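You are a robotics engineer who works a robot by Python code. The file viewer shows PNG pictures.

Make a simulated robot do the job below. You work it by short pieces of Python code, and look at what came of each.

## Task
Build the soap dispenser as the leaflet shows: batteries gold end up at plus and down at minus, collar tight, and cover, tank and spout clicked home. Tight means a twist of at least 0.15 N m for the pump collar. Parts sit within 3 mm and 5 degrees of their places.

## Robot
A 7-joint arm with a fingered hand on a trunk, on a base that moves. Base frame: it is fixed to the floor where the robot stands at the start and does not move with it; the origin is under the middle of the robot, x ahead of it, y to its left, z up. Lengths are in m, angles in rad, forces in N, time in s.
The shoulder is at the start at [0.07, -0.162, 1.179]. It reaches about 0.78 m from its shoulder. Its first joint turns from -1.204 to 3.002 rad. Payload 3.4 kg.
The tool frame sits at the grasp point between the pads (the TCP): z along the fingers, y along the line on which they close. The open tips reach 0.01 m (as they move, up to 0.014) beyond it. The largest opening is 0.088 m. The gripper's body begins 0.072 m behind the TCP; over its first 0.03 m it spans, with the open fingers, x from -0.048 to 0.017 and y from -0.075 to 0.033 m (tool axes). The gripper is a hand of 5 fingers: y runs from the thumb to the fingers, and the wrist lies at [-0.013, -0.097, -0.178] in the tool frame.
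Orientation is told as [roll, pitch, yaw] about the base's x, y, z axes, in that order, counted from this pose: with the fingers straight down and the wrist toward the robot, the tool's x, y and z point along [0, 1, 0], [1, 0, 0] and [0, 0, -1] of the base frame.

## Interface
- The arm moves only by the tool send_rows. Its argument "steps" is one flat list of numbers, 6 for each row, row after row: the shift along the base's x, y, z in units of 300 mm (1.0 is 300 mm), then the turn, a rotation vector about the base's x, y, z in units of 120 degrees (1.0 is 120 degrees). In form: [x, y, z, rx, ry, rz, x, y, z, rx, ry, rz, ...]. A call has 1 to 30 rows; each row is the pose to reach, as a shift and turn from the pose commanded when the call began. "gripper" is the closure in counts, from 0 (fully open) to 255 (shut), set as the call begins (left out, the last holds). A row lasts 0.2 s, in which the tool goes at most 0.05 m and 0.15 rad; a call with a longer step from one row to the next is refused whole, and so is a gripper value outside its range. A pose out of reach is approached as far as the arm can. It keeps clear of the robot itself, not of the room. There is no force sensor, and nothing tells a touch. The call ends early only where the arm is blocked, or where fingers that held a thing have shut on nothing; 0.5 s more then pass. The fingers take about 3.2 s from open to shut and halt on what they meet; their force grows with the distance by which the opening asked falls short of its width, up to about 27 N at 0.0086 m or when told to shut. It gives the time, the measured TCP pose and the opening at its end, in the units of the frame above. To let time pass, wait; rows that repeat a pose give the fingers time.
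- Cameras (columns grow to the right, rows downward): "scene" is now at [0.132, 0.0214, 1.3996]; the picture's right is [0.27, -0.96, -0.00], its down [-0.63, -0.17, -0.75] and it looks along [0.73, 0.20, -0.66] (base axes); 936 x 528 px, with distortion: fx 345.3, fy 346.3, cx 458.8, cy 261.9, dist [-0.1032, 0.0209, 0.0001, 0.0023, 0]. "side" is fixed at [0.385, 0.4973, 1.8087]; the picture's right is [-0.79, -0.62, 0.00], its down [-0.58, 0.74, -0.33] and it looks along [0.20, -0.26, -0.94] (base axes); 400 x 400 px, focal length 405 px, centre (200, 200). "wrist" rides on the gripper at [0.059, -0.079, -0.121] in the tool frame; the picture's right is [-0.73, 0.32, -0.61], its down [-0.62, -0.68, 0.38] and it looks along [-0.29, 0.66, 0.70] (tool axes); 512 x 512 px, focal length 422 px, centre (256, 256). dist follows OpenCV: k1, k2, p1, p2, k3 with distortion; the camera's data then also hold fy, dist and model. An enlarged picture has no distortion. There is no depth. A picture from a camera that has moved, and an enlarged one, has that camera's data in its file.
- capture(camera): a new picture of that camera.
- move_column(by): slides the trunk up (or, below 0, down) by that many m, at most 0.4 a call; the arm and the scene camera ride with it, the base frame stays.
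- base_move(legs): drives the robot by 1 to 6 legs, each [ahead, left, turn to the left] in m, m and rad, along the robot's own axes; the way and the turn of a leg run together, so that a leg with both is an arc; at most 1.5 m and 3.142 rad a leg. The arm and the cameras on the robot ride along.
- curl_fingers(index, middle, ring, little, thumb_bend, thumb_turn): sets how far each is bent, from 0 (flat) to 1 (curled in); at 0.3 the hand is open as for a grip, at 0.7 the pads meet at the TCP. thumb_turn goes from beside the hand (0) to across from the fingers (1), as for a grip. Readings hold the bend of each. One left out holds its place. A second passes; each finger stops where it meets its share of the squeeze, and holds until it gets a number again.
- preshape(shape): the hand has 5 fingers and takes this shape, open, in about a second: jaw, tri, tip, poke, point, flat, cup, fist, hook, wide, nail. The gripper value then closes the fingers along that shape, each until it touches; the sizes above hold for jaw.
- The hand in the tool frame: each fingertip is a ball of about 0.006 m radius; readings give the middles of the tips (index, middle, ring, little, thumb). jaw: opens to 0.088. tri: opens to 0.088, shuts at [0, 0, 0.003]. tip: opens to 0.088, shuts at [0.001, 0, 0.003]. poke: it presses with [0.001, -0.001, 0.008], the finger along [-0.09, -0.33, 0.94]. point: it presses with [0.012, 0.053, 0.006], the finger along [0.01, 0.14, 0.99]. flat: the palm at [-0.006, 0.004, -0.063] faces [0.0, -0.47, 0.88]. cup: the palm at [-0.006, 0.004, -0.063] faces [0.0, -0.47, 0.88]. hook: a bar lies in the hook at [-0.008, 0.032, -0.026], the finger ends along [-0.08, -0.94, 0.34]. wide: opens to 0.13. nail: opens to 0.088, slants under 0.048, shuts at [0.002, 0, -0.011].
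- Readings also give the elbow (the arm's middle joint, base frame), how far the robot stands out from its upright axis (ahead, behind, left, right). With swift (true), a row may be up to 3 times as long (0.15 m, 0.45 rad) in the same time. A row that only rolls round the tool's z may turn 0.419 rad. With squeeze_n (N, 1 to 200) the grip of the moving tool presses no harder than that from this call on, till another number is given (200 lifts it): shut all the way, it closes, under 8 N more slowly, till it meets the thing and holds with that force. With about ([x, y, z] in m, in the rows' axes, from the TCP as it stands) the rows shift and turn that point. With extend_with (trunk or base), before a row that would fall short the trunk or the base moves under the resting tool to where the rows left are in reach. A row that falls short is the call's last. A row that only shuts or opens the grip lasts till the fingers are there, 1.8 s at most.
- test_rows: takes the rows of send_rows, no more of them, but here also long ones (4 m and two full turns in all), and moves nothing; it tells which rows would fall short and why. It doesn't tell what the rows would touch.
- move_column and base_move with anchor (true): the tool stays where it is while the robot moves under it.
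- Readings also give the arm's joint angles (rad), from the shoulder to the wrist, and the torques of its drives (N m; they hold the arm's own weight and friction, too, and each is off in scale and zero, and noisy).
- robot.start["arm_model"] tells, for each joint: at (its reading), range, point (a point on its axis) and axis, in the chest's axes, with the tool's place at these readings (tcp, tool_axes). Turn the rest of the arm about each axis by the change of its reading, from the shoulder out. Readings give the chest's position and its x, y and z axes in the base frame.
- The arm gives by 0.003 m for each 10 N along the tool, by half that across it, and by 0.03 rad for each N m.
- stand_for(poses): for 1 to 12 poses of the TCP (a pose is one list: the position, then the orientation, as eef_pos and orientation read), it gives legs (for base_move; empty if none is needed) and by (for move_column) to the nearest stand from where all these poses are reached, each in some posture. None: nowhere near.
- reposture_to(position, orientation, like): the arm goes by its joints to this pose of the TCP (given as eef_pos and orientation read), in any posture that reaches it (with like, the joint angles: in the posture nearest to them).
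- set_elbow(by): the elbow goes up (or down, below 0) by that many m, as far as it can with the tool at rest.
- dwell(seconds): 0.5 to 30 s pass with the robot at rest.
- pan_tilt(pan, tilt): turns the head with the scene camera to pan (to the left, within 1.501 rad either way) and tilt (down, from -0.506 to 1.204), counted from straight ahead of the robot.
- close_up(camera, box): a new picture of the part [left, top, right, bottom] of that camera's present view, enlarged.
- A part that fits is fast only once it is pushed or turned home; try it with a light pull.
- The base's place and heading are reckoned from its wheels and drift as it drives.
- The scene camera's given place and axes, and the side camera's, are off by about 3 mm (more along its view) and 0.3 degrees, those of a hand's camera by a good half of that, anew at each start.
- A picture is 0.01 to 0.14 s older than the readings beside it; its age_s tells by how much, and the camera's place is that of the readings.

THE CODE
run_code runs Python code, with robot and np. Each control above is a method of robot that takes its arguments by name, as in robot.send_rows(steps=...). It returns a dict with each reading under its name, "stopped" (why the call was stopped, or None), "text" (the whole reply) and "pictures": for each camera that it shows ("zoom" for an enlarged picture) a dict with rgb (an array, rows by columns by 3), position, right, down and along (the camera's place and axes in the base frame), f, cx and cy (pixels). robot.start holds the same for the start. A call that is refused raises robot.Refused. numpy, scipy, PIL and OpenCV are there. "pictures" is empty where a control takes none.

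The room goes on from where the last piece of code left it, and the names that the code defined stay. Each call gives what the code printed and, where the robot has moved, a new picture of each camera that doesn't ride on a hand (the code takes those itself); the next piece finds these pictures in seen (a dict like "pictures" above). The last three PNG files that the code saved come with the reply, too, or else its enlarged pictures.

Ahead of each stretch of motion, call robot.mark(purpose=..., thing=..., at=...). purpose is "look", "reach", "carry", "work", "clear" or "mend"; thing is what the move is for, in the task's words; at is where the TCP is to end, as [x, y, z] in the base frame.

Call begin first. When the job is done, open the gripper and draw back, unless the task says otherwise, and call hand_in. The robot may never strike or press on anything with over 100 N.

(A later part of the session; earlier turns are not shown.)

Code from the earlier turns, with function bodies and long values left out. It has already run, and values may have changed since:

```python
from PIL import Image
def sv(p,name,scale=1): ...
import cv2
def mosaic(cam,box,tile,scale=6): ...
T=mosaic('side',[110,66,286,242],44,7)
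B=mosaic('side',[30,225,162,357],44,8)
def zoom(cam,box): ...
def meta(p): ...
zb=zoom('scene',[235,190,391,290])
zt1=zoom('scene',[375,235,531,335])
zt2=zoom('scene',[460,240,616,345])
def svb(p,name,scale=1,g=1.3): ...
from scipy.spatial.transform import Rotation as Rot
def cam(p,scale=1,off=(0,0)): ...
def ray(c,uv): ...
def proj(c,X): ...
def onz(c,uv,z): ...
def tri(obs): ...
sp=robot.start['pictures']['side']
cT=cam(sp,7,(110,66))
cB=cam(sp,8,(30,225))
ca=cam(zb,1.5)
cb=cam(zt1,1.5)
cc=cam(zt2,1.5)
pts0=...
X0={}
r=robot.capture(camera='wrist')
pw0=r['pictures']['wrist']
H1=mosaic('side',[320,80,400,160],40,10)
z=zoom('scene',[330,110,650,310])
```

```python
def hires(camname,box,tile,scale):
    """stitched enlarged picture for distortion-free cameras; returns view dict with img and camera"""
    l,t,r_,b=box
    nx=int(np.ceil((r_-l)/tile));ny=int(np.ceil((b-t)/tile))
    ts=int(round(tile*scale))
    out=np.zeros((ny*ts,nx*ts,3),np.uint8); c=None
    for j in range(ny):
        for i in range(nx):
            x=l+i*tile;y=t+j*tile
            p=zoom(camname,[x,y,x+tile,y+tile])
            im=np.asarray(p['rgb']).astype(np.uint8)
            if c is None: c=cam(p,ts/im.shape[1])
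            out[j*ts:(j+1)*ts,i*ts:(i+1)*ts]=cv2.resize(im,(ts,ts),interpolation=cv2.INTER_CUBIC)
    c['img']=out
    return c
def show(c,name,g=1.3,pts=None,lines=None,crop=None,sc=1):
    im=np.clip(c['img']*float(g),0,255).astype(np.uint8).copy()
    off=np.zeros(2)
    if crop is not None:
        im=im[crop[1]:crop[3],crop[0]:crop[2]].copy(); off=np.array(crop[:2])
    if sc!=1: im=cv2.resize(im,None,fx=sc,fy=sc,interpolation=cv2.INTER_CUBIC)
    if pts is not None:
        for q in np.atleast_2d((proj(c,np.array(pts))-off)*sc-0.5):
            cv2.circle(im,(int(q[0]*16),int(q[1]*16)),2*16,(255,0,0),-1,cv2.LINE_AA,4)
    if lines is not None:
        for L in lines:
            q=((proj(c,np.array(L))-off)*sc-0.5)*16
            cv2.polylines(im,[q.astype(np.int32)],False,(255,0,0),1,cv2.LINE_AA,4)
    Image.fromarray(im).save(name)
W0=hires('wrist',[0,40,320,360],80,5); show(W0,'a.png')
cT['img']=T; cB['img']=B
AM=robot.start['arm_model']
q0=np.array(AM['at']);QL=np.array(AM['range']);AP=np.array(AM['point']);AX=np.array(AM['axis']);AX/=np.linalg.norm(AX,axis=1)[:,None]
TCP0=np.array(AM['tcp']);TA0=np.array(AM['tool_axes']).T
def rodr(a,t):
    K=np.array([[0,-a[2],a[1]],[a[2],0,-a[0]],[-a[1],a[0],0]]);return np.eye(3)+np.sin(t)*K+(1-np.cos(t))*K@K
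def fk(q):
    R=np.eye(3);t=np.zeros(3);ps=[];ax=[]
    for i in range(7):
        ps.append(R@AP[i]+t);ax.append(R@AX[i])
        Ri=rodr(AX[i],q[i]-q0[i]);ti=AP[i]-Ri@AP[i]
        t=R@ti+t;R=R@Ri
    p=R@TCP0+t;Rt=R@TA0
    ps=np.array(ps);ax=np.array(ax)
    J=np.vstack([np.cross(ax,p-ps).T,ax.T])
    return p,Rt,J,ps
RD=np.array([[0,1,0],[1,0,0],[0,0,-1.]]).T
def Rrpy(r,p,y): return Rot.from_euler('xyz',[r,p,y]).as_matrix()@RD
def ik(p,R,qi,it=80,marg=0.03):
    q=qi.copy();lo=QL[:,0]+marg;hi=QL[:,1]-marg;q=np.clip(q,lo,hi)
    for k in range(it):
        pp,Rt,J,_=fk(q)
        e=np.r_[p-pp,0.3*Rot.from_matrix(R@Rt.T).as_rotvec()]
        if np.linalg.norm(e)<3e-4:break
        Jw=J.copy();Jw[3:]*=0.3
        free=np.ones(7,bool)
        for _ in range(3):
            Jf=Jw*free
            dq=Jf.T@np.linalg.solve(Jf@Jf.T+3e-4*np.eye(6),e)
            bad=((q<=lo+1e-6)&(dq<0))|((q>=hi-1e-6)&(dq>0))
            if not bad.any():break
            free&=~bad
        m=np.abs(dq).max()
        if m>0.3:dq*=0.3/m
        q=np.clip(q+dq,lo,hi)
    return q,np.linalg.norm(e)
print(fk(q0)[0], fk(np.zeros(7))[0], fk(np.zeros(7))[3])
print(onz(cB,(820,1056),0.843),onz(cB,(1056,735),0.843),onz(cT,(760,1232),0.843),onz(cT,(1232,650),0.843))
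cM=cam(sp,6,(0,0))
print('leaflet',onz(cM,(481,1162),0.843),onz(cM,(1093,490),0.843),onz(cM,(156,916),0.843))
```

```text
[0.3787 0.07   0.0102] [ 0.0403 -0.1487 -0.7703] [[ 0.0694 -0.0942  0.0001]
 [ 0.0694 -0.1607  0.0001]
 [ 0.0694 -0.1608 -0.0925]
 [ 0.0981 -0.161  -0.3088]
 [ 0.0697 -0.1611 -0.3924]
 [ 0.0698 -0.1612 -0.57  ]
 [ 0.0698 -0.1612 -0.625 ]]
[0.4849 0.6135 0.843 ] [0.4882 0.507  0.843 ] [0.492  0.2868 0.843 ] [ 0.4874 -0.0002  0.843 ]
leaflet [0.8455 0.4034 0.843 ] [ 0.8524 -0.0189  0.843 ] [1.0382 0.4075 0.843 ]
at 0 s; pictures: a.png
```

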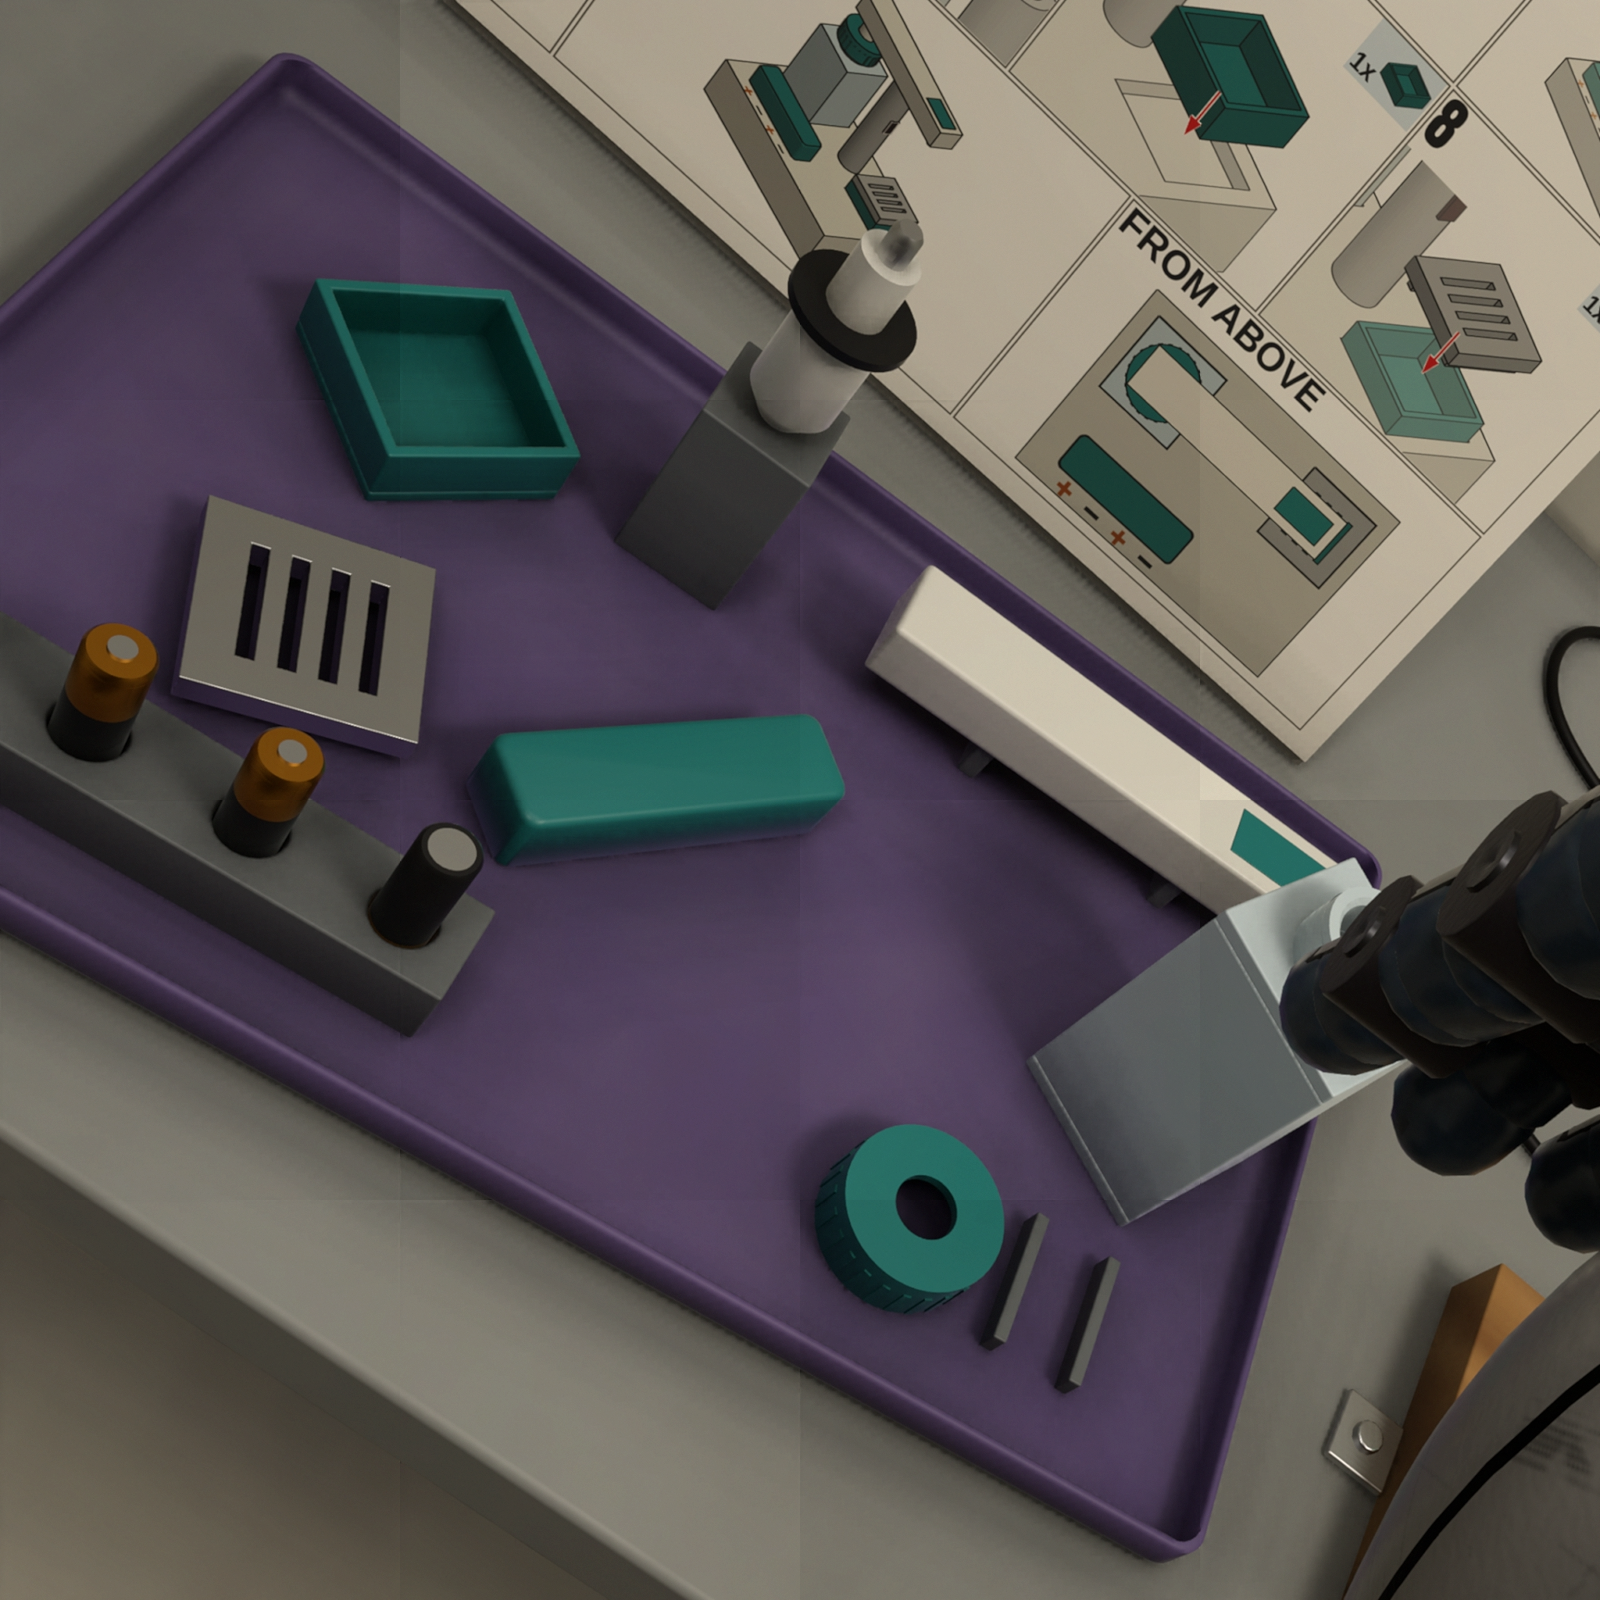

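```python
pts0['gr1']=[(cT,(492,902)),(cb,(459,367)),(W0,(210,495))]
pts0['gr2']=[(cT,(514,769)),(cb,(638,337)),(W0,(436,569))]
pts0['gr3']=[(cT,(656,787)),(cb,(678,461)),(W0,(418,744))]
pts0['gr4']=[(cT,(637,920)),(cb,(491,497)),(W0,(180,677))]
add={'b2':(122.5,648.5),'b3':(291.5,751.5),'b4':(452,850),'rackFR':(440,1000),'rackFRb':(412,1037),'dt1':(317,279),'dt2':(512,290),'dt3':(579,456),'dt4':(388,456),
'tank1':(1354,858),'tank4':(1225,912),'tank4b':(1027,1062),'tank3b':(1122,1226),'collar':(926,1207),'sp_FL':(897,623),'sp_BL':(931,565)}
# drip tray corner order in wrist view
add['dt1']=(512,290);add['dt2']=(579,456);add['dt3']=(388,456);add['dt4']=(317,279)
for k,v in add.items(): pts0[k].append((W0,v))
pts0['pump_top']=[(cT,(389,421)),(W0,(907,236))]
pts0['pump_sh']=[(cT,(392,438)),(W0,(892,256))]
pts0['pump_fl']=[(cT,(396.5,461)),(W0,(854,306))]
pts0['stand_FR']=[(cT,(467,511)),(W0,(809,487))]
pts0['stand_FL']=[(cT,(421,573)),(W0,(706,412))]
pts0['stand_FLb']=[(cT,(431,647)),(W0,(616,540))]
pts0['stand_FRb']=[(cT,(475,583)),(W0,(714,609))]
pts0['patch_BL']=[(cT,(626,189)),(W0,(1245,809))]
pts0['patch_FL']=[(cT,(667,211)),(W0,(1231,848))]
for k,o in pts0.items():
    X,e=tri(o);X0[k]=X
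    if len(o)==3 or any(c is W0 for c,_ in o): print(k,X,round(e*1000,1))
print('cover',[onz(cT,u,0.867) for u in [(588,521),(653,505),(720,723),(652,741)]])
print('spout',[onz(cT,u,0.882) for u in [(459,417),(527,453),(731,142),(665,110)]])
```

```text
b2 [0.5651 0.2271 0.9023] 2.9
b3 [0.5704 0.1912 0.902 ] 3.0
b4 [0.5756 0.1552 0.902 ] 3.0
rackFR [0.5647 0.1371 0.8684] 3.6
rackFRb [0.5646 0.1368 0.8482] 2.3
gr1 [0.6403 0.2516 0.8602] 3.0
gr2 [0.6666 0.2064 0.8597] 3.1
gr3 [0.6213 0.1804 0.8603] 2.8
gr4 [0.5951 0.2254 0.8605] 2.7
dt1 [0.7509 0.2446 0.8678] 2.8
dt2 [0.7211 0.2025 0.8679] 3.3
dt3 [0.6794 0.2318 0.8669] 3.3
dt4 [0.7087 0.2743 0.8673] 2.9
tank1 [ 0.7226 -0.0159  0.9446] 3.4
tank4 [0.6752 0.0088 0.944 ] 2.8
tank4b [0.6748 0.0079 0.8476] 2.4
tank3b [ 0.6497 -0.0393  0.8486] 3.5
collar [0.6041 0.0155 0.8635] 2.8
sp_FL [0.7347 0.1124 0.8841] 3.3
sp_BL [0.7638 0.116  0.8836] 2.7
pump_top [0.7404 0.1723 0.98  ] 0.8
pump_sh [0.7392 0.173  0.9728] 1.7
pump_fl [0.7396 0.1726 0.954 ] 0.7
stand_FR [0.7261 0.1549 0.91  ] 1.8
stand_FL [0.723  0.1846 0.9094] 0.8
stand_FLb [0.723  0.1853 0.8504] 1.1
stand_FRb [0.7267 0.1546 0.8508] 1.3
patch_BL [0.7733 0.0024 0.8869] 1.5
patch_FL [0.7546 0.0009 0.8881] 1.8
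cover [array([0.7031, 0.1158, 0.867 ]), array([0.6881, 0.0956, 0.867 ]), array([0.6147, 0.1505, 0.867 ]), array([0.6297, 0.1713, 0.867 ])]
spout [array([0.7625, 0.1174, 0.882 ]), array([0.7331, 0.1137, 0.882 ]), array([ 0.7558, -0.0402,  0.882 ]), array([ 0.7847, -0.0361,  0.882 ])]
at 0 s; pictures: none, as the robot has not moved
```

```python
d2r=np.pi/180
poses={'bat1':(0.560,0.263,0.892,8),'bat4':(0.576,0.155,0.892,8),'h1':(0.611,0.612,0.895,0),'h1up':(0.611,0.612,0.95,0),
'cover':(0.659,0.133,0.858,53),'tank':(0.686,-0.028,0.925,-28),'tankup':(0.686,-0.028,1.02,-28),'tankpl':(0.678,0.609,0.935,0),'pump':(0.74,0.172,0.965,0),'pumpup':(0.678,0.609,1.09,0),
'collar':(0.604,0.015,0.858,0),'drip':(0.715,0.238,0.86,55),'drip2':(0.715,0.238,0.86,-35),'drippl':(0.68,0.48,0.893,0),'grid':(0.631,0.216,0.856,30),'spout':(0.759,0.039,0.872,8),'spoutup':(0.759,0.039,1.0,8),'spoutpl':(0.679,0.545,1.01,0)}
rng=np.random.default_rng(0)
seeds=[q0.copy(),np.array([1.2,0.6,-0.8,1.2,-0.8,0.8,0]),np.array([1.6,0.6,-1.5,1.2,-1.4,1.0,-0.8]),np.array([0.9,0.3,-0.3,1.2,-2.0,0.8,0]),np.array([1.2,0.6,-0.8,1.2,0.8,-0.8,1.5])]
def tochest(st,p,R):
    Rz=Rot.from_euler('z',st[2]).as_matrix()
    return Rz.T@(np.array(p)-np.array([st[0],st[1],st[3]])),Rz.T@R
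def feas(st,ps,marg=0.08,sd=seeds[:4]):
    p,R=tochest(st,ps[:3],Rrpy(0,0,ps[3]*d2r))
    for s in sd:
        q,e=ik(p,R,s,40,marg)
        if e<1e-3: return q
    return None
import time
t0=time.time()
for st in [(0.16,0.47,0,1.18),(0.16,0.47,0,1.26),(0.16,0.44,0.35,1.18),(0.16,0.44,0.35,1.28),(0.16,0.40,0.7,1.28)]:
    bad=[k for k,v in poses.items() if feas(st,v) is None]
    yr=[y for y in range(-90,181,15) if feas(st,(0.678,0.609,0.968,y)) is not None]
    print(st,bad,yr,round(time.time()-t0))
st=(0.16,0.44,0.35,1.26)
for k,v in poses.items(): print(k,feas(st,v))
print(robot.stand_for(poses=[[*poses[k][:3],0,0,poses[k][3]*d2r] for k in ['bat1','h1','cover','tank','tankpl','pumpup','spout','drip']])['text'])
```

```text
(0.16, 0.47, 0, 1.18) [] [-30, -15, 0, 15, 30, 45, 60, 75, 90, 105, 120] 0
(0.16, 0.47, 0, 1.26) [] [-30, -15, 0, 15, 30, 45, 60, 75, 90, 105, 120] 1
(0.16, 0.44, 0.35, 1.18) ['bat1'] [-45, -30, -15, 0, 15, 30, 45, 60, 75, 90, 105, 120, 135] 1
(0.16, 0.44, 0.35, 1.28) [] [-45, -30, -15, 0, 15, 30, 45, 60, 75, 90, 105, 120, 135] 2
(0.16, 0.4, 0.7, 1.28) [] [-45, -30, -15, 0, 15, 30, 45, 60, 75, 90, 105, 120, 135, 150] 2
bat1 [ 0.0707  1.5128 -0.9612  2.3479  0.0496 -0.9522  1.6728]
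bat4 [ 1.7688  1.9148 -2.4856  2.1133 -2.7463  0.5531 -2.0484]
h1 [ 1.6668  0.0159 -2.4122  1.7321 -2.2391  1.1408 -0.7098]
h1up [ 1.805   0.0568 -2.3509  1.8391 -2.14    1.1702 -0.7614]
cover [ 0.3747  1.4661 -1.1166  1.3651 -0.5594  0.5129  1.6364]
tank [ 2.0257  1.758  -2.4856  1.4458 -2.193   0.6196 -2.1643]
tankup [ 2.2909  1.9265 -2.208   1.5783 -2.173   1.0847 -2.4959]
tankpl [ 1.7204  0.1319 -2.3414  1.6036 -2.1522  1.06   -0.9871]
pump [ 2.0158  1.4558 -2.4856  1.7492 -2.2325  0.6479 -2.0921]
pumpup [ 2.0339  0.2426 -2.1652  1.7368 -1.8519  1.1937 -1.2348]
collar [ 1.6213  1.8002 -2.4856  1.5684 -2.4636  0.101  -2.1614]
drip [ 1.5637  1.1597 -2.4785  1.382  -0.0679  0.3069  1.4771]
drip2 [ 1.5631  1.0054 -2.4293  1.734  -2.523   1.0269 -0.8565]
drippl [ 1.6575  0.4892 -2.4329  1.8567 -2.511   1.0509 -0.8979]
grid [ 0.7033  1.501  -1.5413  1.8633 -2.7823  0.2735 -2.0486]
spout [ 0.4936  0.5529  0.9792  0.9752 -2.7742  1.2776  2.2185]
spoutup [-0.7075  2.052  -0.3745  1.2631  0.3697  0.3211  1.8562]
spoutpl [ 1.9158  0.3843 -2.2985  1.8992 -2.1328  1.1316 -1.0629]
legs: [[0.225, 0.375, 0.0], [0.0, 0.0, 0.262]]
by: 0.1
at 0 s; pictures: scene, side
```

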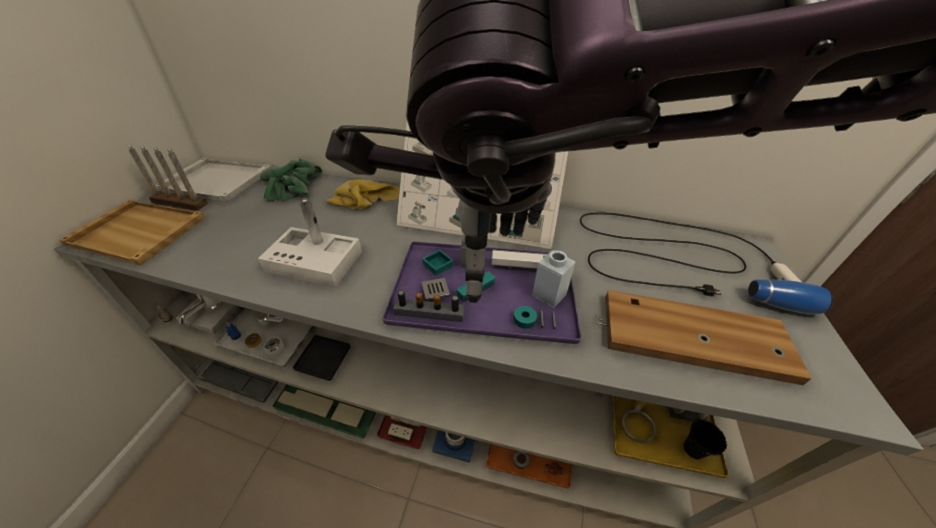

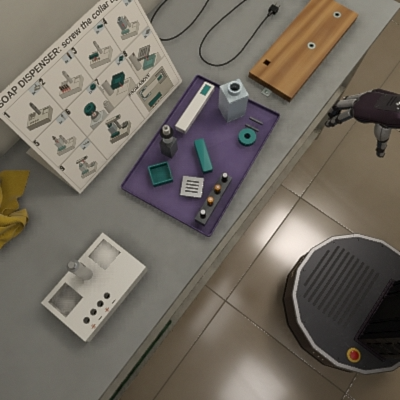

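```python
def rows_from(p0,R0,plist):
    out=[]
    for p,R in plist:
        out+=list((np.array(p)-p0)/0.3)+list(Rot.from_matrix(R@R0.T).as_rotvec()/(120*d2r))
    return [float(x) for x in out]
p_now=np.array(robot.start['eef_pos']);R_now=Rrpy(*robot.start['orientation'])
def up(k,z): v=poses[k];return (v[0],v[1],z,v[3])
seqA=[up('bat1',0.95),poses['bat1'],up('bat1',0.96),poses['h1up'],poses['h1'],poses['h1up'],up('bat4',0.95),poses['bat4'],up('bat4',0.95),poses['h1up'],up('cover',0.95),poses['cover'],up('cover',0.95),poses['h1up'],up('tank',1.0),poses['tank']]
seqB=[poses['tankup'],poses['tank'],poses['tankup'],up('tankpl',1.05),poses['tankpl'],up('pump',1.03),poses['pump'],poses['pumpup'],up('collar',0.95),poses['collar'],(0.678,0.609,1.03,100),(0.678,0.609,0.968,110),(0.678,0.609,0.968,40),(0.678,0.609,0.968,-20),(0.678,0.609,0.968,40),(0.678,0.609,0.968,110)]
seqC=[(0.678,0.609,0.968,0),up('drip2',0.95),poses['drip2'],poses['drippl'],poses['grid'],poses['drippl'],poses['spoutup'],poses['spout'],poses['spoutup'],poses['spoutpl']]
for st in [(0.16,0.47,0,1.18),(0.16,0.44,0.3,1.18),(0.16,0.44,0.3,1.26)]:
    print('====',st)
    for seq in (seqA,seqB,seqC):
        pl=[]
        for v in seq:
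            p,R=tochest(st,v[:3],Rrpy(0,0,v[3]*d2r));pl.append((p+[0,0,1.179],R))
        r=robot.test_rows(steps=rows_from(p_now,R_now,pl));print(r['text'])
```

```text
==== (0.16, 0.47, 0, 1.18)
would fall short: row 1, 11, 12, 13, 14 (row 1: joint 4 at its end (1 is at the shoulder); short by 0.138 m and 0.052 rad; another posture of the arm reaches the last pose; with extend_with the robot looks for a place from which the rows are in reach)
fingertips at the last pose, as now bent (base frame): [[0.571, -0.516, 0.922], [0.565, -0.529, 0.921], [0.559, -0.541, 0.924], [0.551, -0.552, 0.94], [0.481, -0.474, 0.923]]
would fall short: row 11, 12, 13, 16 (row 11: joint 7 at its end (1 is at the shoulder); short by 0.324 m and 0.908 rad; another posture of the arm reaches the last pose; with extend_with the robot looks for a place from which the rows are in reach)
fingertips at the last pose, as now bent (base frame): [[0.496, 0.184, 0.965], [0.509, 0.189, 0.964], [0.522, 0.194, 0.967], [0.535, 0.197, 0.983], [0.535, 0.092, 0.966]]
would fall short: row 7, 8, 9, 10 (row 7: joint 7 at its end (1 is at the shoulder); short by 0.057 m and 0.035 rad; another posture of the arm reaches the last pose; with extend_with the robot looks for a place from which the rows are in reach)
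fingertips at the last pose, as now bent (base frame): [[0.567, 0.08, 1.007], [0.568, 0.066, 1.006], [0.568, 0.052, 1.009], [0.566, 0.039, 1.025], [0.468, 0.075, 1.008]]
==== (0.16, 0.44, 0.3, 1.18)
would fall short: row 1, 2, 3, 4, 7, 8, 10, 11, 12, 13, 14 (row 1: joint 4 at its end (1 is at the shoulder); short by 0.27 m and 0.105 rad; another posture of the arm reaches the last pose; with extend_with the robot looks for a place from which the rows are in reach)
fingertips at the last pose, as now bent (base frame): [[0.402, -0.633, 0.922], [0.393, -0.644, 0.921], [0.383, -0.654, 0.924], [0.372, -0.662, 0.94], [0.328, -0.567, 0.923]]
Traceback (most recent call last):
  File "code10", line 18, in <module>
    r=robot.test_rows(steps=rows_from(p_now,R_now,pl));print(r['text'])
Refused: row 12 goes too far
at 0 s; pictures: scene, side
```

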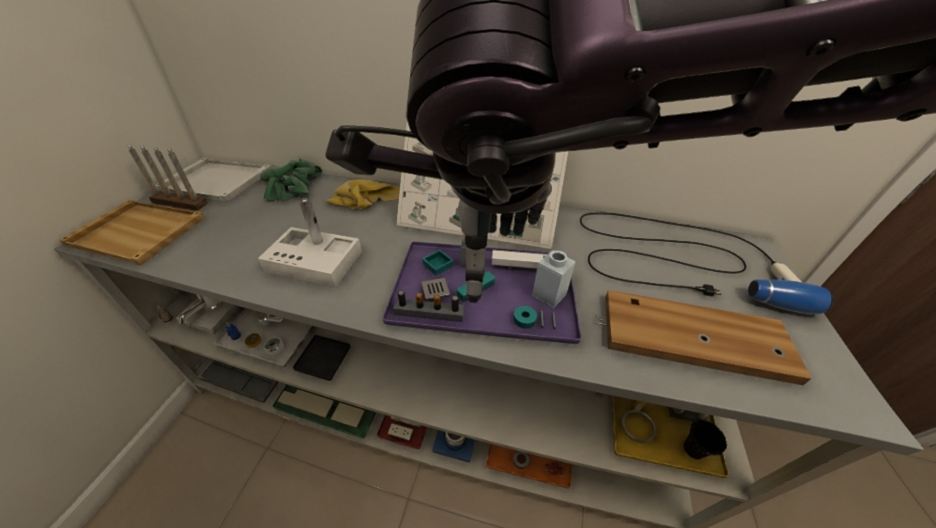

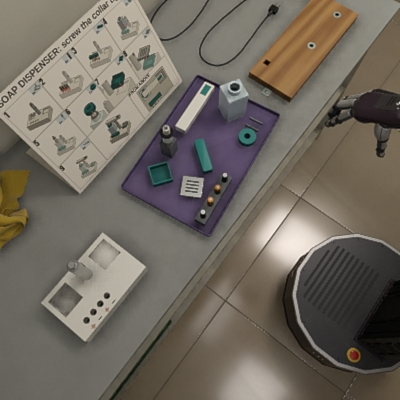

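```python
SH=np.array([0.0694,-0.1607,0.0002])
def swivel(ps):
    w=ps[5]-SH;n=w/np.linalg.norm(w);u=np.array([0,0,1.])-n*n[2];u/=np.linalg.norm(u);v=np.cross(n,u)
    e=ps[3]-SH
    return np.arctan2(e@v,e@u)   # 0 = elbow up, + = to the right
def ik_sw(p,R,sw,qi,it=60):
    q=qi.copy()
    for k in range(it):
        pp,Rt,J,ps=fk(q)
        s=swivel(ps)
        e=np.r_[p-pp,0.3*Rot.from_matrix(R@Rt.T).as_rotvec(),0.2*((sw-s+np.pi)%(2*np.pi)-np.pi)]
        if np.linalg.norm(e)<2e-4:break
        js=np.zeros(7)
        for i in range(4):
            qq=q.copy();qq[i]+=1e-4;js[i]=(swivel(fk(qq)[3])-s)/1e-4
        Jw=np.vstack([J[:3],0.3*J[3:],0.2*js])
        dq=Jw.T@np.linalg.solve(Jw@Jw.T+1e-5*np.eye(7),e);m=np.abs(dq).max()
        if m>0.3:dq*=0.3/m
        q=q+dq
        q[3]=max(q[3],0.35)
    if q[5]<0: q[5]*=-1;q[4]+=np.pi;q[6]+=np.pi
    q[4]=(q[4]+np.pi)%(2*np.pi)-np.pi;q[6]=(q[6]+np.pi)%(2*np.pi)-np.pi
    return q,np.linalg.norm(e)
print('start swivel',swivel(fk(q0)[3])/d2r)
st=(0.13,0.42,0,1.22)
poses['c110']=(0.678,0.609,0.968,100);poses['c40']=(0.678,0.609,0.968,40);poses['c-20']=(0.678,0.609,0.968,-20)
for k in ['bat1','bat4','h1','cover','tank','tankup','pump','collar','spout','grid','drip2','c110','c40','c-20']:
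    v=poses[k];p,R=tochest(st,v[:3],Rrpy(0,0,v[3]*d2r));q=q0.copy();print(k)
    for sw in (20,50,80,110):
        q,e=ik_sw(p,R,sw*d2r,q);ok=np.all((q>QL[:,0])&(q<QL[:,1]))
        print('   ',sw,np.round(q,2),'ok' if ok and e<1e-3 else 'NO',round(e,3))
```

```text
start swivel 52.359238185843445
bat1
    20 [ 2.01  0.36 -2.98  2.22 -3.12  0.81 -0.51] NO 0.0
    50 [ 1.83  0.77 -2.58  2.22 -2.84  0.89 -1.17] NO 0.0
    80 [ 1.27  1.03 -1.83  2.22 -2.7   1.08 -1.73] ok 0.0
    110 [ 0.5   0.93 -0.88  2.22 -2.68  1.3  -2.21] ok 0.0
bat4
    20 [ 2.1   0.66 -3.14  2.06  2.87  0.54 -0.54] NO 0.0
    50 [ 1.97  1.06 -2.71  2.06 -2.81  0.56 -1.48] NO 0.0
    80 [ 1.01  1.3  -1.49  2.06 -2.49  0.79 -2.16] ok 0.0
    110 [ 0.16  1.03 -0.37  2.06 -2.43  1.1  -2.62] ok 0.0
h1
    20 [ 1.89 -0.6  -2.62  1.32 -1.7   0.69 -1.01] NO 0.0
    50 [ 1.67 -0.37 -2.28  1.32 -2.01  1.02 -1.14] ok 0.0
    80 [ 1.41 -0.22 -1.92  1.32 -2.32  1.31 -1.35] ok 0.0
    110 [ 1.11 -0.18 -1.55  1.32 -2.68  1.51 -1.63] NO 0.0
cover
    20 [ 1.76  0.65 -2.93  1.24  0.63  0.56  1.05] NO 0.0
    50 [ 1.58  0.9  -2.36  1.24 -0.33  0.51  1.69] ok 0.0
    80 [ 1.13  1.   -1.55  1.24 -1.09  0.73  2.11] ok 0.0
    110 [ 0.7   0.89 -0.75  1.24 -1.57  1.04  2.21] ok 0.0
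tank
    20 [ 2.01  0.73 -3.09  1.34 -1.93  0.18 -1.54] NO 0.0
    50 [ 1.87  1.01 -2.54  1.34 -1.97  0.51 -1.92] ok 0.0
    80 [ 1.31  1.16 -1.61  1.34 -2.15  0.82 -2.18] ok 0.0
    110 [ 0.72  1.03 -0.65  1.34 -2.38  1.09 -2.45] ok 0.0
tankup
    20 [ 2.3   0.67 -3.24  1.43 -1.22  0.23 -2.22] NO 0.0
    50 [ 2.24  0.98 -2.77  1.43 -1.69  0.6  -2.12] NO 0.0
    80 [ 1.75  1.2  -1.91  1.43 -1.97  0.95 -2.25] ok 0.0
    110 [ 0.97  1.12 -0.77  1.43 -2.25  1.27 -2.46] ok 0.0
pump
    20 [ 2.07  0.41 -2.97  1.48 -1.89  0.12 -1.68] NO 0.0
    50 [ 1.92  0.7  -2.47  1.48 -1.87  0.48 -2.07] ok 0.0
    80 [ 1.53  0.88 -1.78  1.48 -2.05  0.83 -2.3 ] ok 0.0
    110 [ 1.05  0.82 -1.    1.48 -2.28  1.15 -2.56] ok 0.0
collar
    20 [ 1.97  0.89 -3.13  1.59  2.33  0.25 -0.08] NO 0.0
    50 [ 1.77  1.22 -2.56  1.59 -2.38  0.23 -2.03] ok 0.0
    80 [ 0.61  1.31 -1.04  1.59 -2.11  0.56 -2.67] ok 0.0
    110 [ 0.11  1.02 -0.18  1.59 -2.2   0.9  -3.  ] NO 0.0
spout
    20 [ 1.57  0.6  -2.81  0.73  0.32  0.4   2.05] NO 0.0
    50 [ 1.45  0.74 -2.24  0.73 -0.62  0.43  2.55] ok 0.0
    80 [ 1.22  0.79 -1.59  0.73 -1.31  0.59  2.78] ok 0.0
    110 [ 1.    0.74 -0.93  0.73 -1.8   0.79  2.79] ok 0.0
grid
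    20 [ 1.88  0.51 -2.98  1.74  2.36  0.33 -0.23] NO 0.0
    50 [ 1.7   0.85 -2.48  1.74 -2.62  0.25 -1.88] ok 0.0
    80 [ 1.15  1.03 -1.65  1.74 -2.17  0.56 -2.69] ok 0.0
    110 [ 0.54  0.9  -0.77  1.74 -2.2   0.92 -3.05] NO 0.0
drip2
    20 [ 1.79  0.16 -2.85  1.44 -2.01  0.64 -0.81] NO 0.0
    50 [ 1.62  0.43 -2.38  1.44 -2.2   0.96 -1.07] ok 0.0
    80 [ 1.31  0.59 -1.81  1.44 -2.44  1.23 -1.35] ok 0.0
    110 [ 0.93  0.56 -1.18  1.44 -2.74  1.43 -1.68] NO 0.0
c110
    20 [ 1.55 -0.43 -2.8   0.35  0.31  1.16  1.68] NO 0.041
    50 [ 1.52 -0.37 -2.3   0.35 -0.24  1.15  1.76] NO 0.04
    80 [ 1.46 -0.34 -1.8   0.35 -0.79  1.19  1.83] NO 0.038
    110 [ 1.39 -0.35 -1.3   0.35 -1.32  1.25  1.87] NO 0.036
c40
    20 [ 1.97 -0.37 -2.62  1.2  -1.04  0.21 -2.45] NO 0.0
    50 [ 1.78 -0.17 -2.22  1.2  -1.65  0.52 -2.25] ok 0.0
    80 [ 1.53 -0.05 -1.8   1.2  -1.97  0.83 -2.37] ok 0.0
    110 [ 1.26 -0.05 -1.36  1.2  -2.27  1.1  -2.57] ok 0.0
c-20
    20 [ 1.87 -0.61 -2.61  0.9  -1.21  0.96 -1.36] NO 0.0
    50 [ 1.71 -0.45 -2.21  0.9  -1.69  1.2  -1.33] NO 0.0
    80 [ 1.51 -0.36 -1.81  0.9  -2.13  1.43 -1.42] NO 0.0
    110 [ 1.29 -0.36 -1.4   0.9  -2.59  1.6  -1.59] NO 0.0
at 0 s; pictures: none, as the robot has not moved
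```

```python
def flip(q):
    q=q.copy();q[5]*=-1;q[4]=(q[4]+2*np.pi)%(2*np.pi)-np.pi;q[6]=(q[6]+2*np.pi)%(2*np.pi)-np.pi;return q
def best(st,v,sws=(65,80,95)):
    p,R=tochest(st,v[:3],Rrpy(0,0,v[3]*d2r));q=np.array([1.3,0.6,-1.7,1.5,-2,0.9,-2]);b=(-9,None,None)
    for sw in sws:
        q,e=ik_sw(p,R,sw*d2r,q);f=flip(q);m=min((f-QL[:,0]).min(),(QL[:,1]-f).min(),f[3]-0.35) if e<1e-3 else -1
        if m>b[0]:b=(m,sw,f)
    return b
for st in [(0.16,0.47,0,1.18),(0.16,0.47,0,1.26),(0.17,0.50,0,1.18),(0.16,0.46,0.25,1.18),(0.16,0.46,0.25,1.26)]:
    ms={k:round(best(st,v)[0],2) for k,v in poses.items()}
    yr=[y for y in range(-60,150,10) if best(st,(0.678,0.609,0.968,y))[0]>0.08]
    print(st,{k:float(m) for k,m in ms.items() if m<0.3},yr[0],yr[-1])
```

```text
(0.16, 0.47, 0, 1.18) {'bat1': 0.14, 'h1': 0.12, 'h1up': 0.08, 'tankpl': 0.22, 'pumpup': 0.07, 'drip2': 0.28, 'spoutpl': 0.18, 'c-20': -0.01} -10 120
(0.16, 0.47, 0, 1.26) {'h1': 0.2, 'h1up': 0.14, 'tankpl': 0.28, 'pumpup': 0.15, 'spout': 0.14, 'spoutpl': 0.24, 'c-20': 0.08} -10 120
(0.17, 0.5, 0, 1.18) {'bat1': 0.15, 'bat4': -0.33, 'h1': 0.1, 'h1up': 0.06, 'tankpl': 0.2, 'pumpup': 0.08, 'spoutpl': 0.18, 'c-20': -0.03} 0 120
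(0.16, 0.46, 0.25, 1.18) {'bat1': -1.15, 'h1': 0.04, 'h1up': 0.0, 'tank': -1.39, 'tankup': -1.19, 'tankpl': 0.15, 'pumpup': 0.02, 'drip2': 0.23, 'drippl': 0.22, 'grid': -0.42, 'spoutpl': 0.12, 'c-20': -0.07} 0 130
(0.16, 0.46, 0.25, 1.26) {'bat1': 0.21, 'h1': 0.12, 'h1up': 0.06, 'tank': -0.41, 'tankup': -1.35, 'tankpl': 0.22, 'pumpup': 0.09, 'drippl': 0.28, 'spoutpl': 0.17, 'c-20': 0.01} -10 130
at 0 s; pictures: none, as the robot has not moved
```

```python
LOG=[]
def rep(r,full=False):
    global LAST
    LAST=r;LOG.append({k:v for k,v in r.items() if k not in('pictures','text')})
    if full: print(r['text']);return r
    print('t',r['time'],'pos',r['eef_pos'],'rpy(deg)',np.round(np.array(r['orientation'])/d2r,2),'w',r['gripper_width'],'stop',r['stopped'])
    print('   q',r['joint angles'],'tau',r['joint torques'],'chest',r['chest position'])
    return r
robot.mark(purpose='reach',thing='batteries',at=[0.54,0.55,1.27])
rep(robot.base_move(legs=[[0.16,0.48,0.0]]),True)
rep(robot.move_column(by=0.08),True)
```

```text
time: 3.3
eef_pos: [0.5374, 0.5358, 1.1886]
orientation: [0.002, 0.002, 0.002]
gripper_width: 0.0877
shape: jaw
bend: [0.3, 0.3, 0.3, 0.3, 0.3, 0.97]
fingertips: [[0.005, 0.0492, 0.0014], [-0.0086, 0.0502, 0.0025], [-0.0226, 0.0504, -0.0009], [-0.0358, 0.0477, -0.0161], [-0.0003, -0.0497, 0.0017]]
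joint angles: [2.423, 0.225, -1.702, 2.002, -1.422, 1.408, -1.391]
joint torques: [7.37, 2.41, 3.8, -3.14, -0.42, 0.11, 0.03]
elbow: [0.4298, 0.264, 1.4083]
trunk travel left (down, up): [-0.665, 0.275]
robot x, y, heading: [0.1589, 0.4645, 0.002]
stands out: [0.444, 0.261, 0.261, 0.263]
chest position: [0.1568, 0.4658, 1.1785]
chest axes: [[1.0, 0.0034, -0.0006], [-0.0034, 1.0, 0.0003], [0.0006, -0.0003, 1.0]]
head pan, tilt: [0.271, 0.716]
time: 4.9
eef_pos: [0.5367, 0.5353, 1.2671]
orientation: [0.001, 0.002, 0.006]
gripper_width: 0.0877
shape: jaw
bend: [0.3, 0.3, 0.3, 0.3, 0.3, 0.97]
fingertips: [[0.005, 0.0492, 0.0014], [-0.0086, 0.0502, 0.0025], [-0.0226, 0.0504, -0.0009], [-0.0358, 0.0477, -0.0161], [-0.0003, -0.0497, 0.0017]]
joint angles: [2.419, 0.223, -1.703, 2.004, -1.424, 1.407, -1.388]
joint torques: [7.81, 3.0, 4.14, -3.31, -0.37, 0.14, 0.0]
elbow: [0.431, 0.2668, 1.4888]
trunk travel left (down, up): [-0.745, 0.195]
robot x, y, heading: [0.1589, 0.4646, 0.002]
stands out: [0.445, 0.261, 0.261, 0.263]
chest position: [0.1566, 0.4659, 1.2597]
chest axes: [[1.0, 0.0034, -0.0007], [-0.0034, 1.0, 0.0008], [0.0007, -0.0008, 1.0]]
head pan, tilt: [0.271, 0.716]
at 5 s; pictures: scene, side
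```

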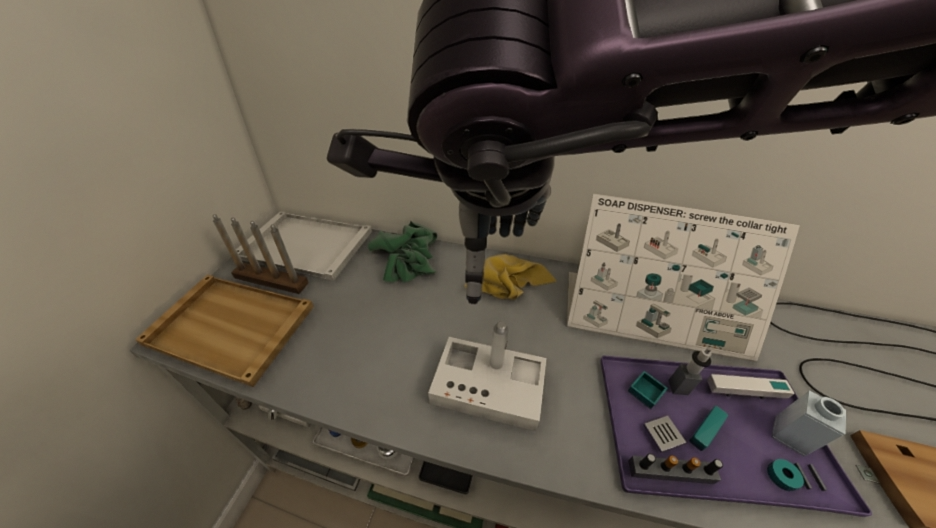

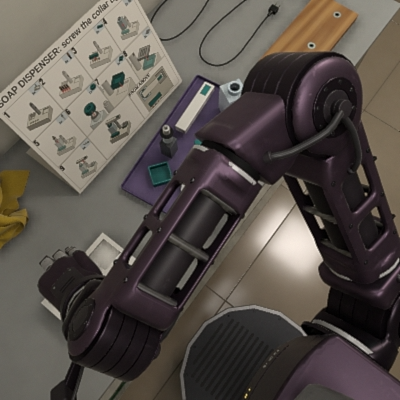

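```python
def view(camname,box,sc=1):
    p=zoom(camname,box);c=cam(p,sc);im=np.asarray(p['rgb']).astype(np.uint8)
    c['img']=im if sc==1 else cv2.resize(im,None,fx=sc,fy=sc,interpolation=cv2.INTER_CUBIC);return c
S1=view('scene',[385,318,590,433],1.5);S2=view('scene',[590,338,790,450],1.5);S3=view('scene',[605,400,765,490],1.5);S4=view('scene',[690,370,910,495],1.5)
show(S1,'a.png',1.2);show(S2,'b.png');show(S3,'c.png')
pw=robot.capture(camera='wrist')['pictures']['wrist'];print(meta(pw));print(meta(seen['scene']));print(meta(seen['side']))
print(proj(cam(pw),np.array([X0[k] for k in ['base_FL','base_FR','base_BR','base_BL','post']])))
```

```text
{'position': array([0.458 , 0.5936, 1.388 ]), 'right': array([ 0.3276, -0.726 ,  0.6046]), 'down': array([-0.6782, -0.6263, -0.3845]), 'along': array([ 0.6578, -0.2841, -0.6975]), 'f': 421.7, 'cx': 256.0, 'cy': 256.0, 'age_s': 0.13}
{'position': array([0.2886, 0.488 , 1.4801]), 'right': array([ 0.27  , -0.9629, -0.001 ]), 'down': array([-0.6324, -0.1765, -0.7543]), 'along': array([ 0.7261,  0.2043, -0.6565]), 'f': 345.3, 'cx': 458.8, 'cy': 261.9, 'fy': 346.3, 'dist': array([-0.1032,  0.0209,  0.0001,  0.0023,  0.    ]), 'model': 'radial', 'age_s': 0.114}
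{'position': array([0.385 , 0.4973, 1.8087]), 'right': array([-0.7879, -0.6158,  0.    ]), 'down': array([-0.5808,  0.743 , -0.3326]), 'along': array([ 0.2048, -0.262 , -0.9431]), 'f': 404.6, 'cx': 200.0, 'cy': 200.0, 'age_s': 0.126}
[[-47.6216 331.9149]
 [120.7798 433.5586]
 [173.4339 338.5605]
 [ 40.2943 242.874 ]
 [139.437  286.7543]]
at 5 s; pictures: a.png, b.png, c.png
```

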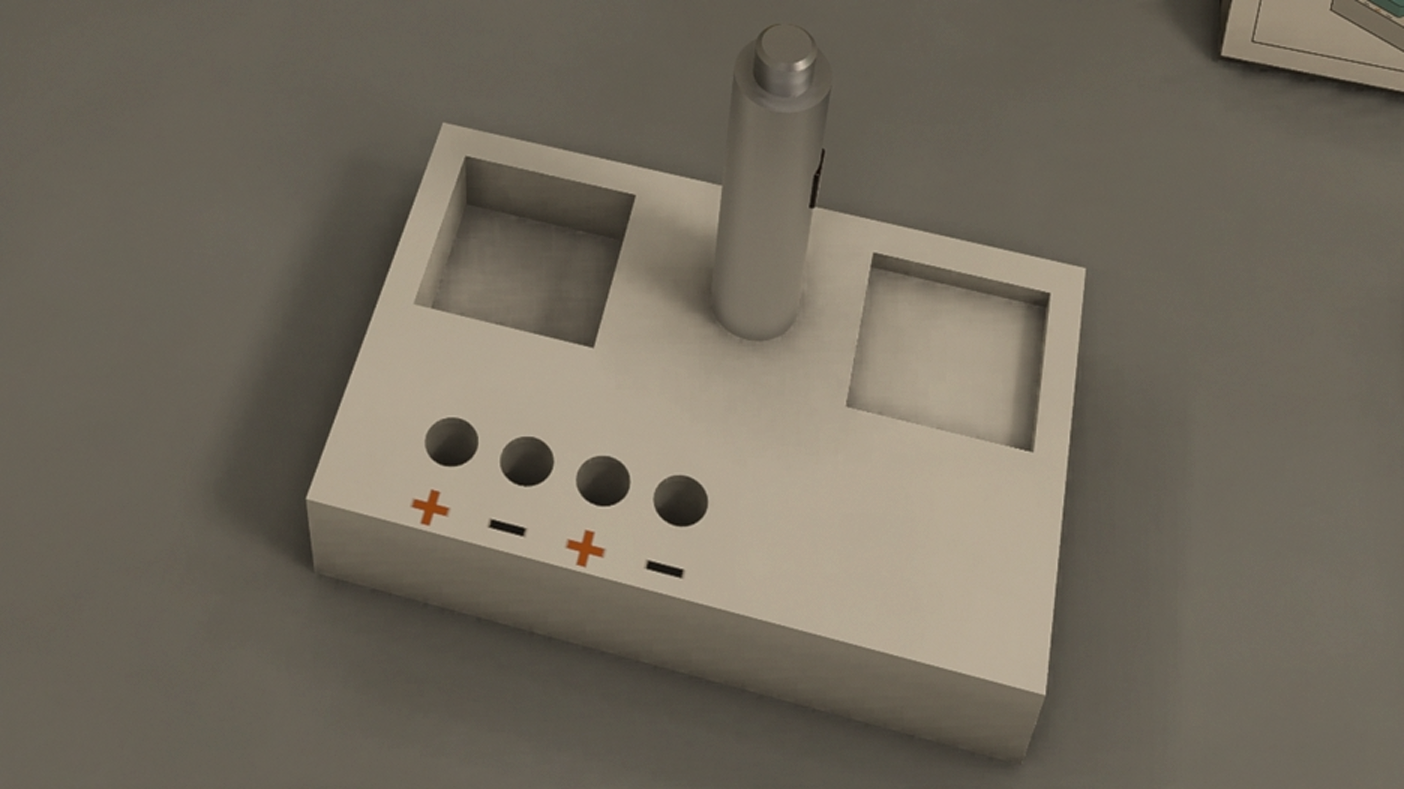

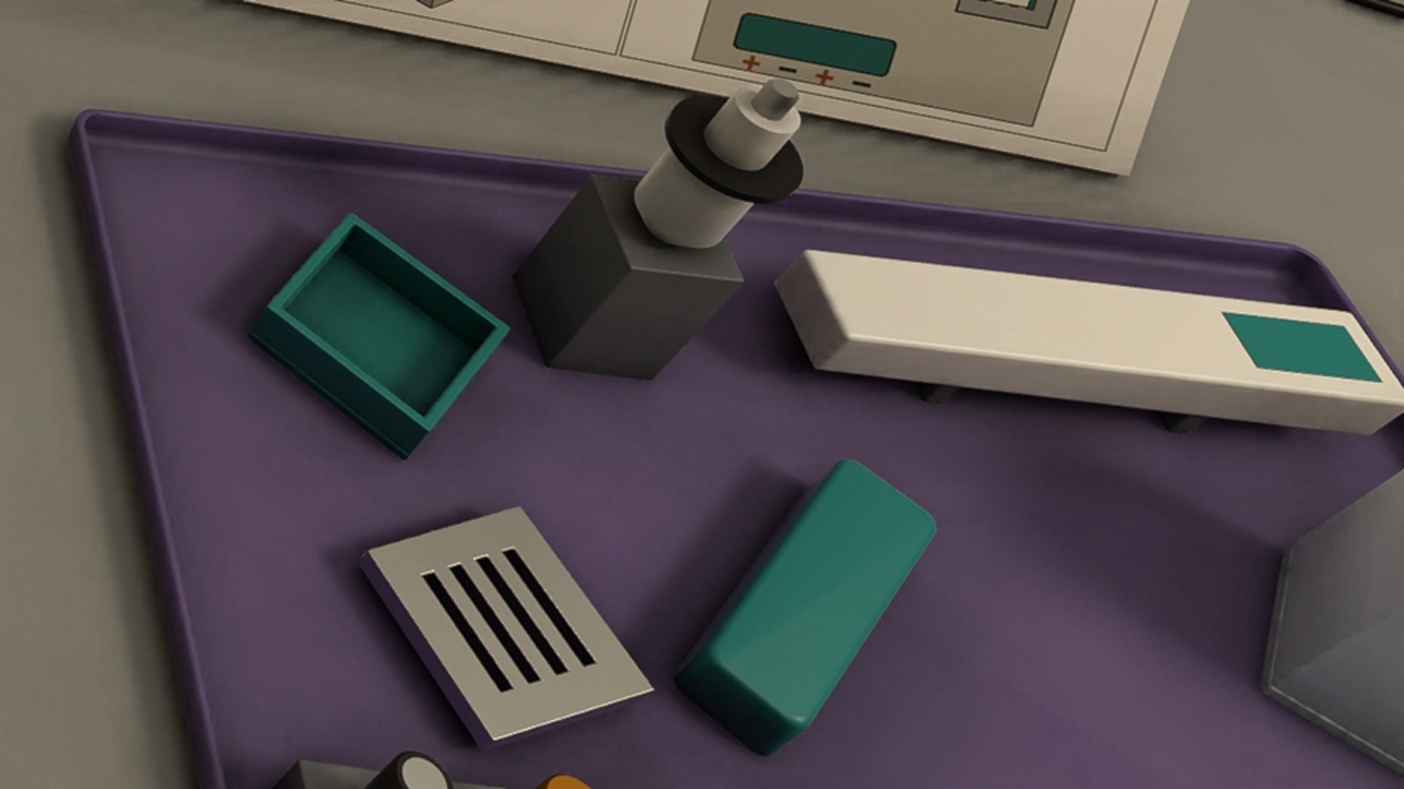

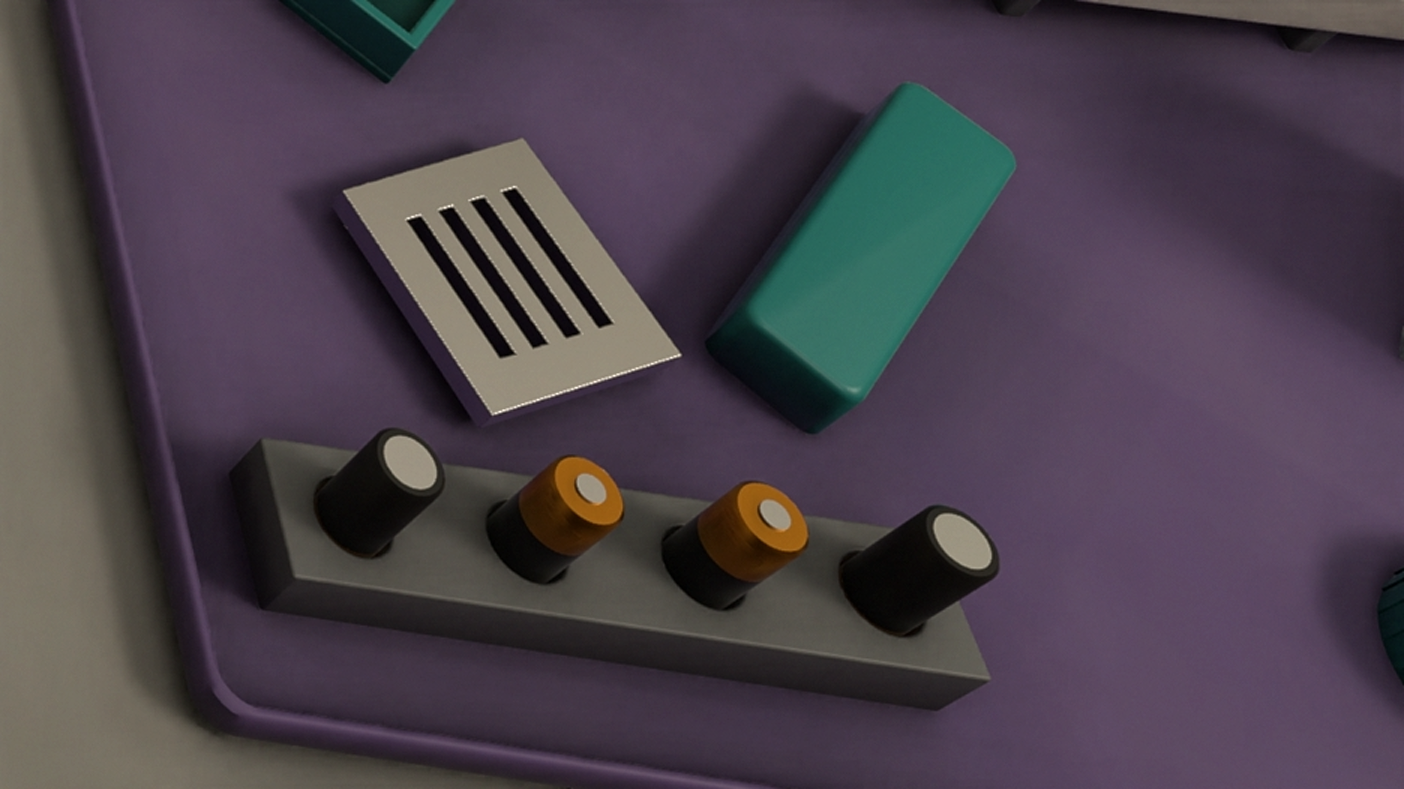

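```python
L1=view('scene',[570,255,726,343],1.8);L2=view('scene',[640,270,796,358],1.8)
show(L1,'a.png',1.2);show(L2,'b.png',1.2);show(S4,'c.png')
```

```text
at 5 s; pictures: a.png, b.png, c.png
```

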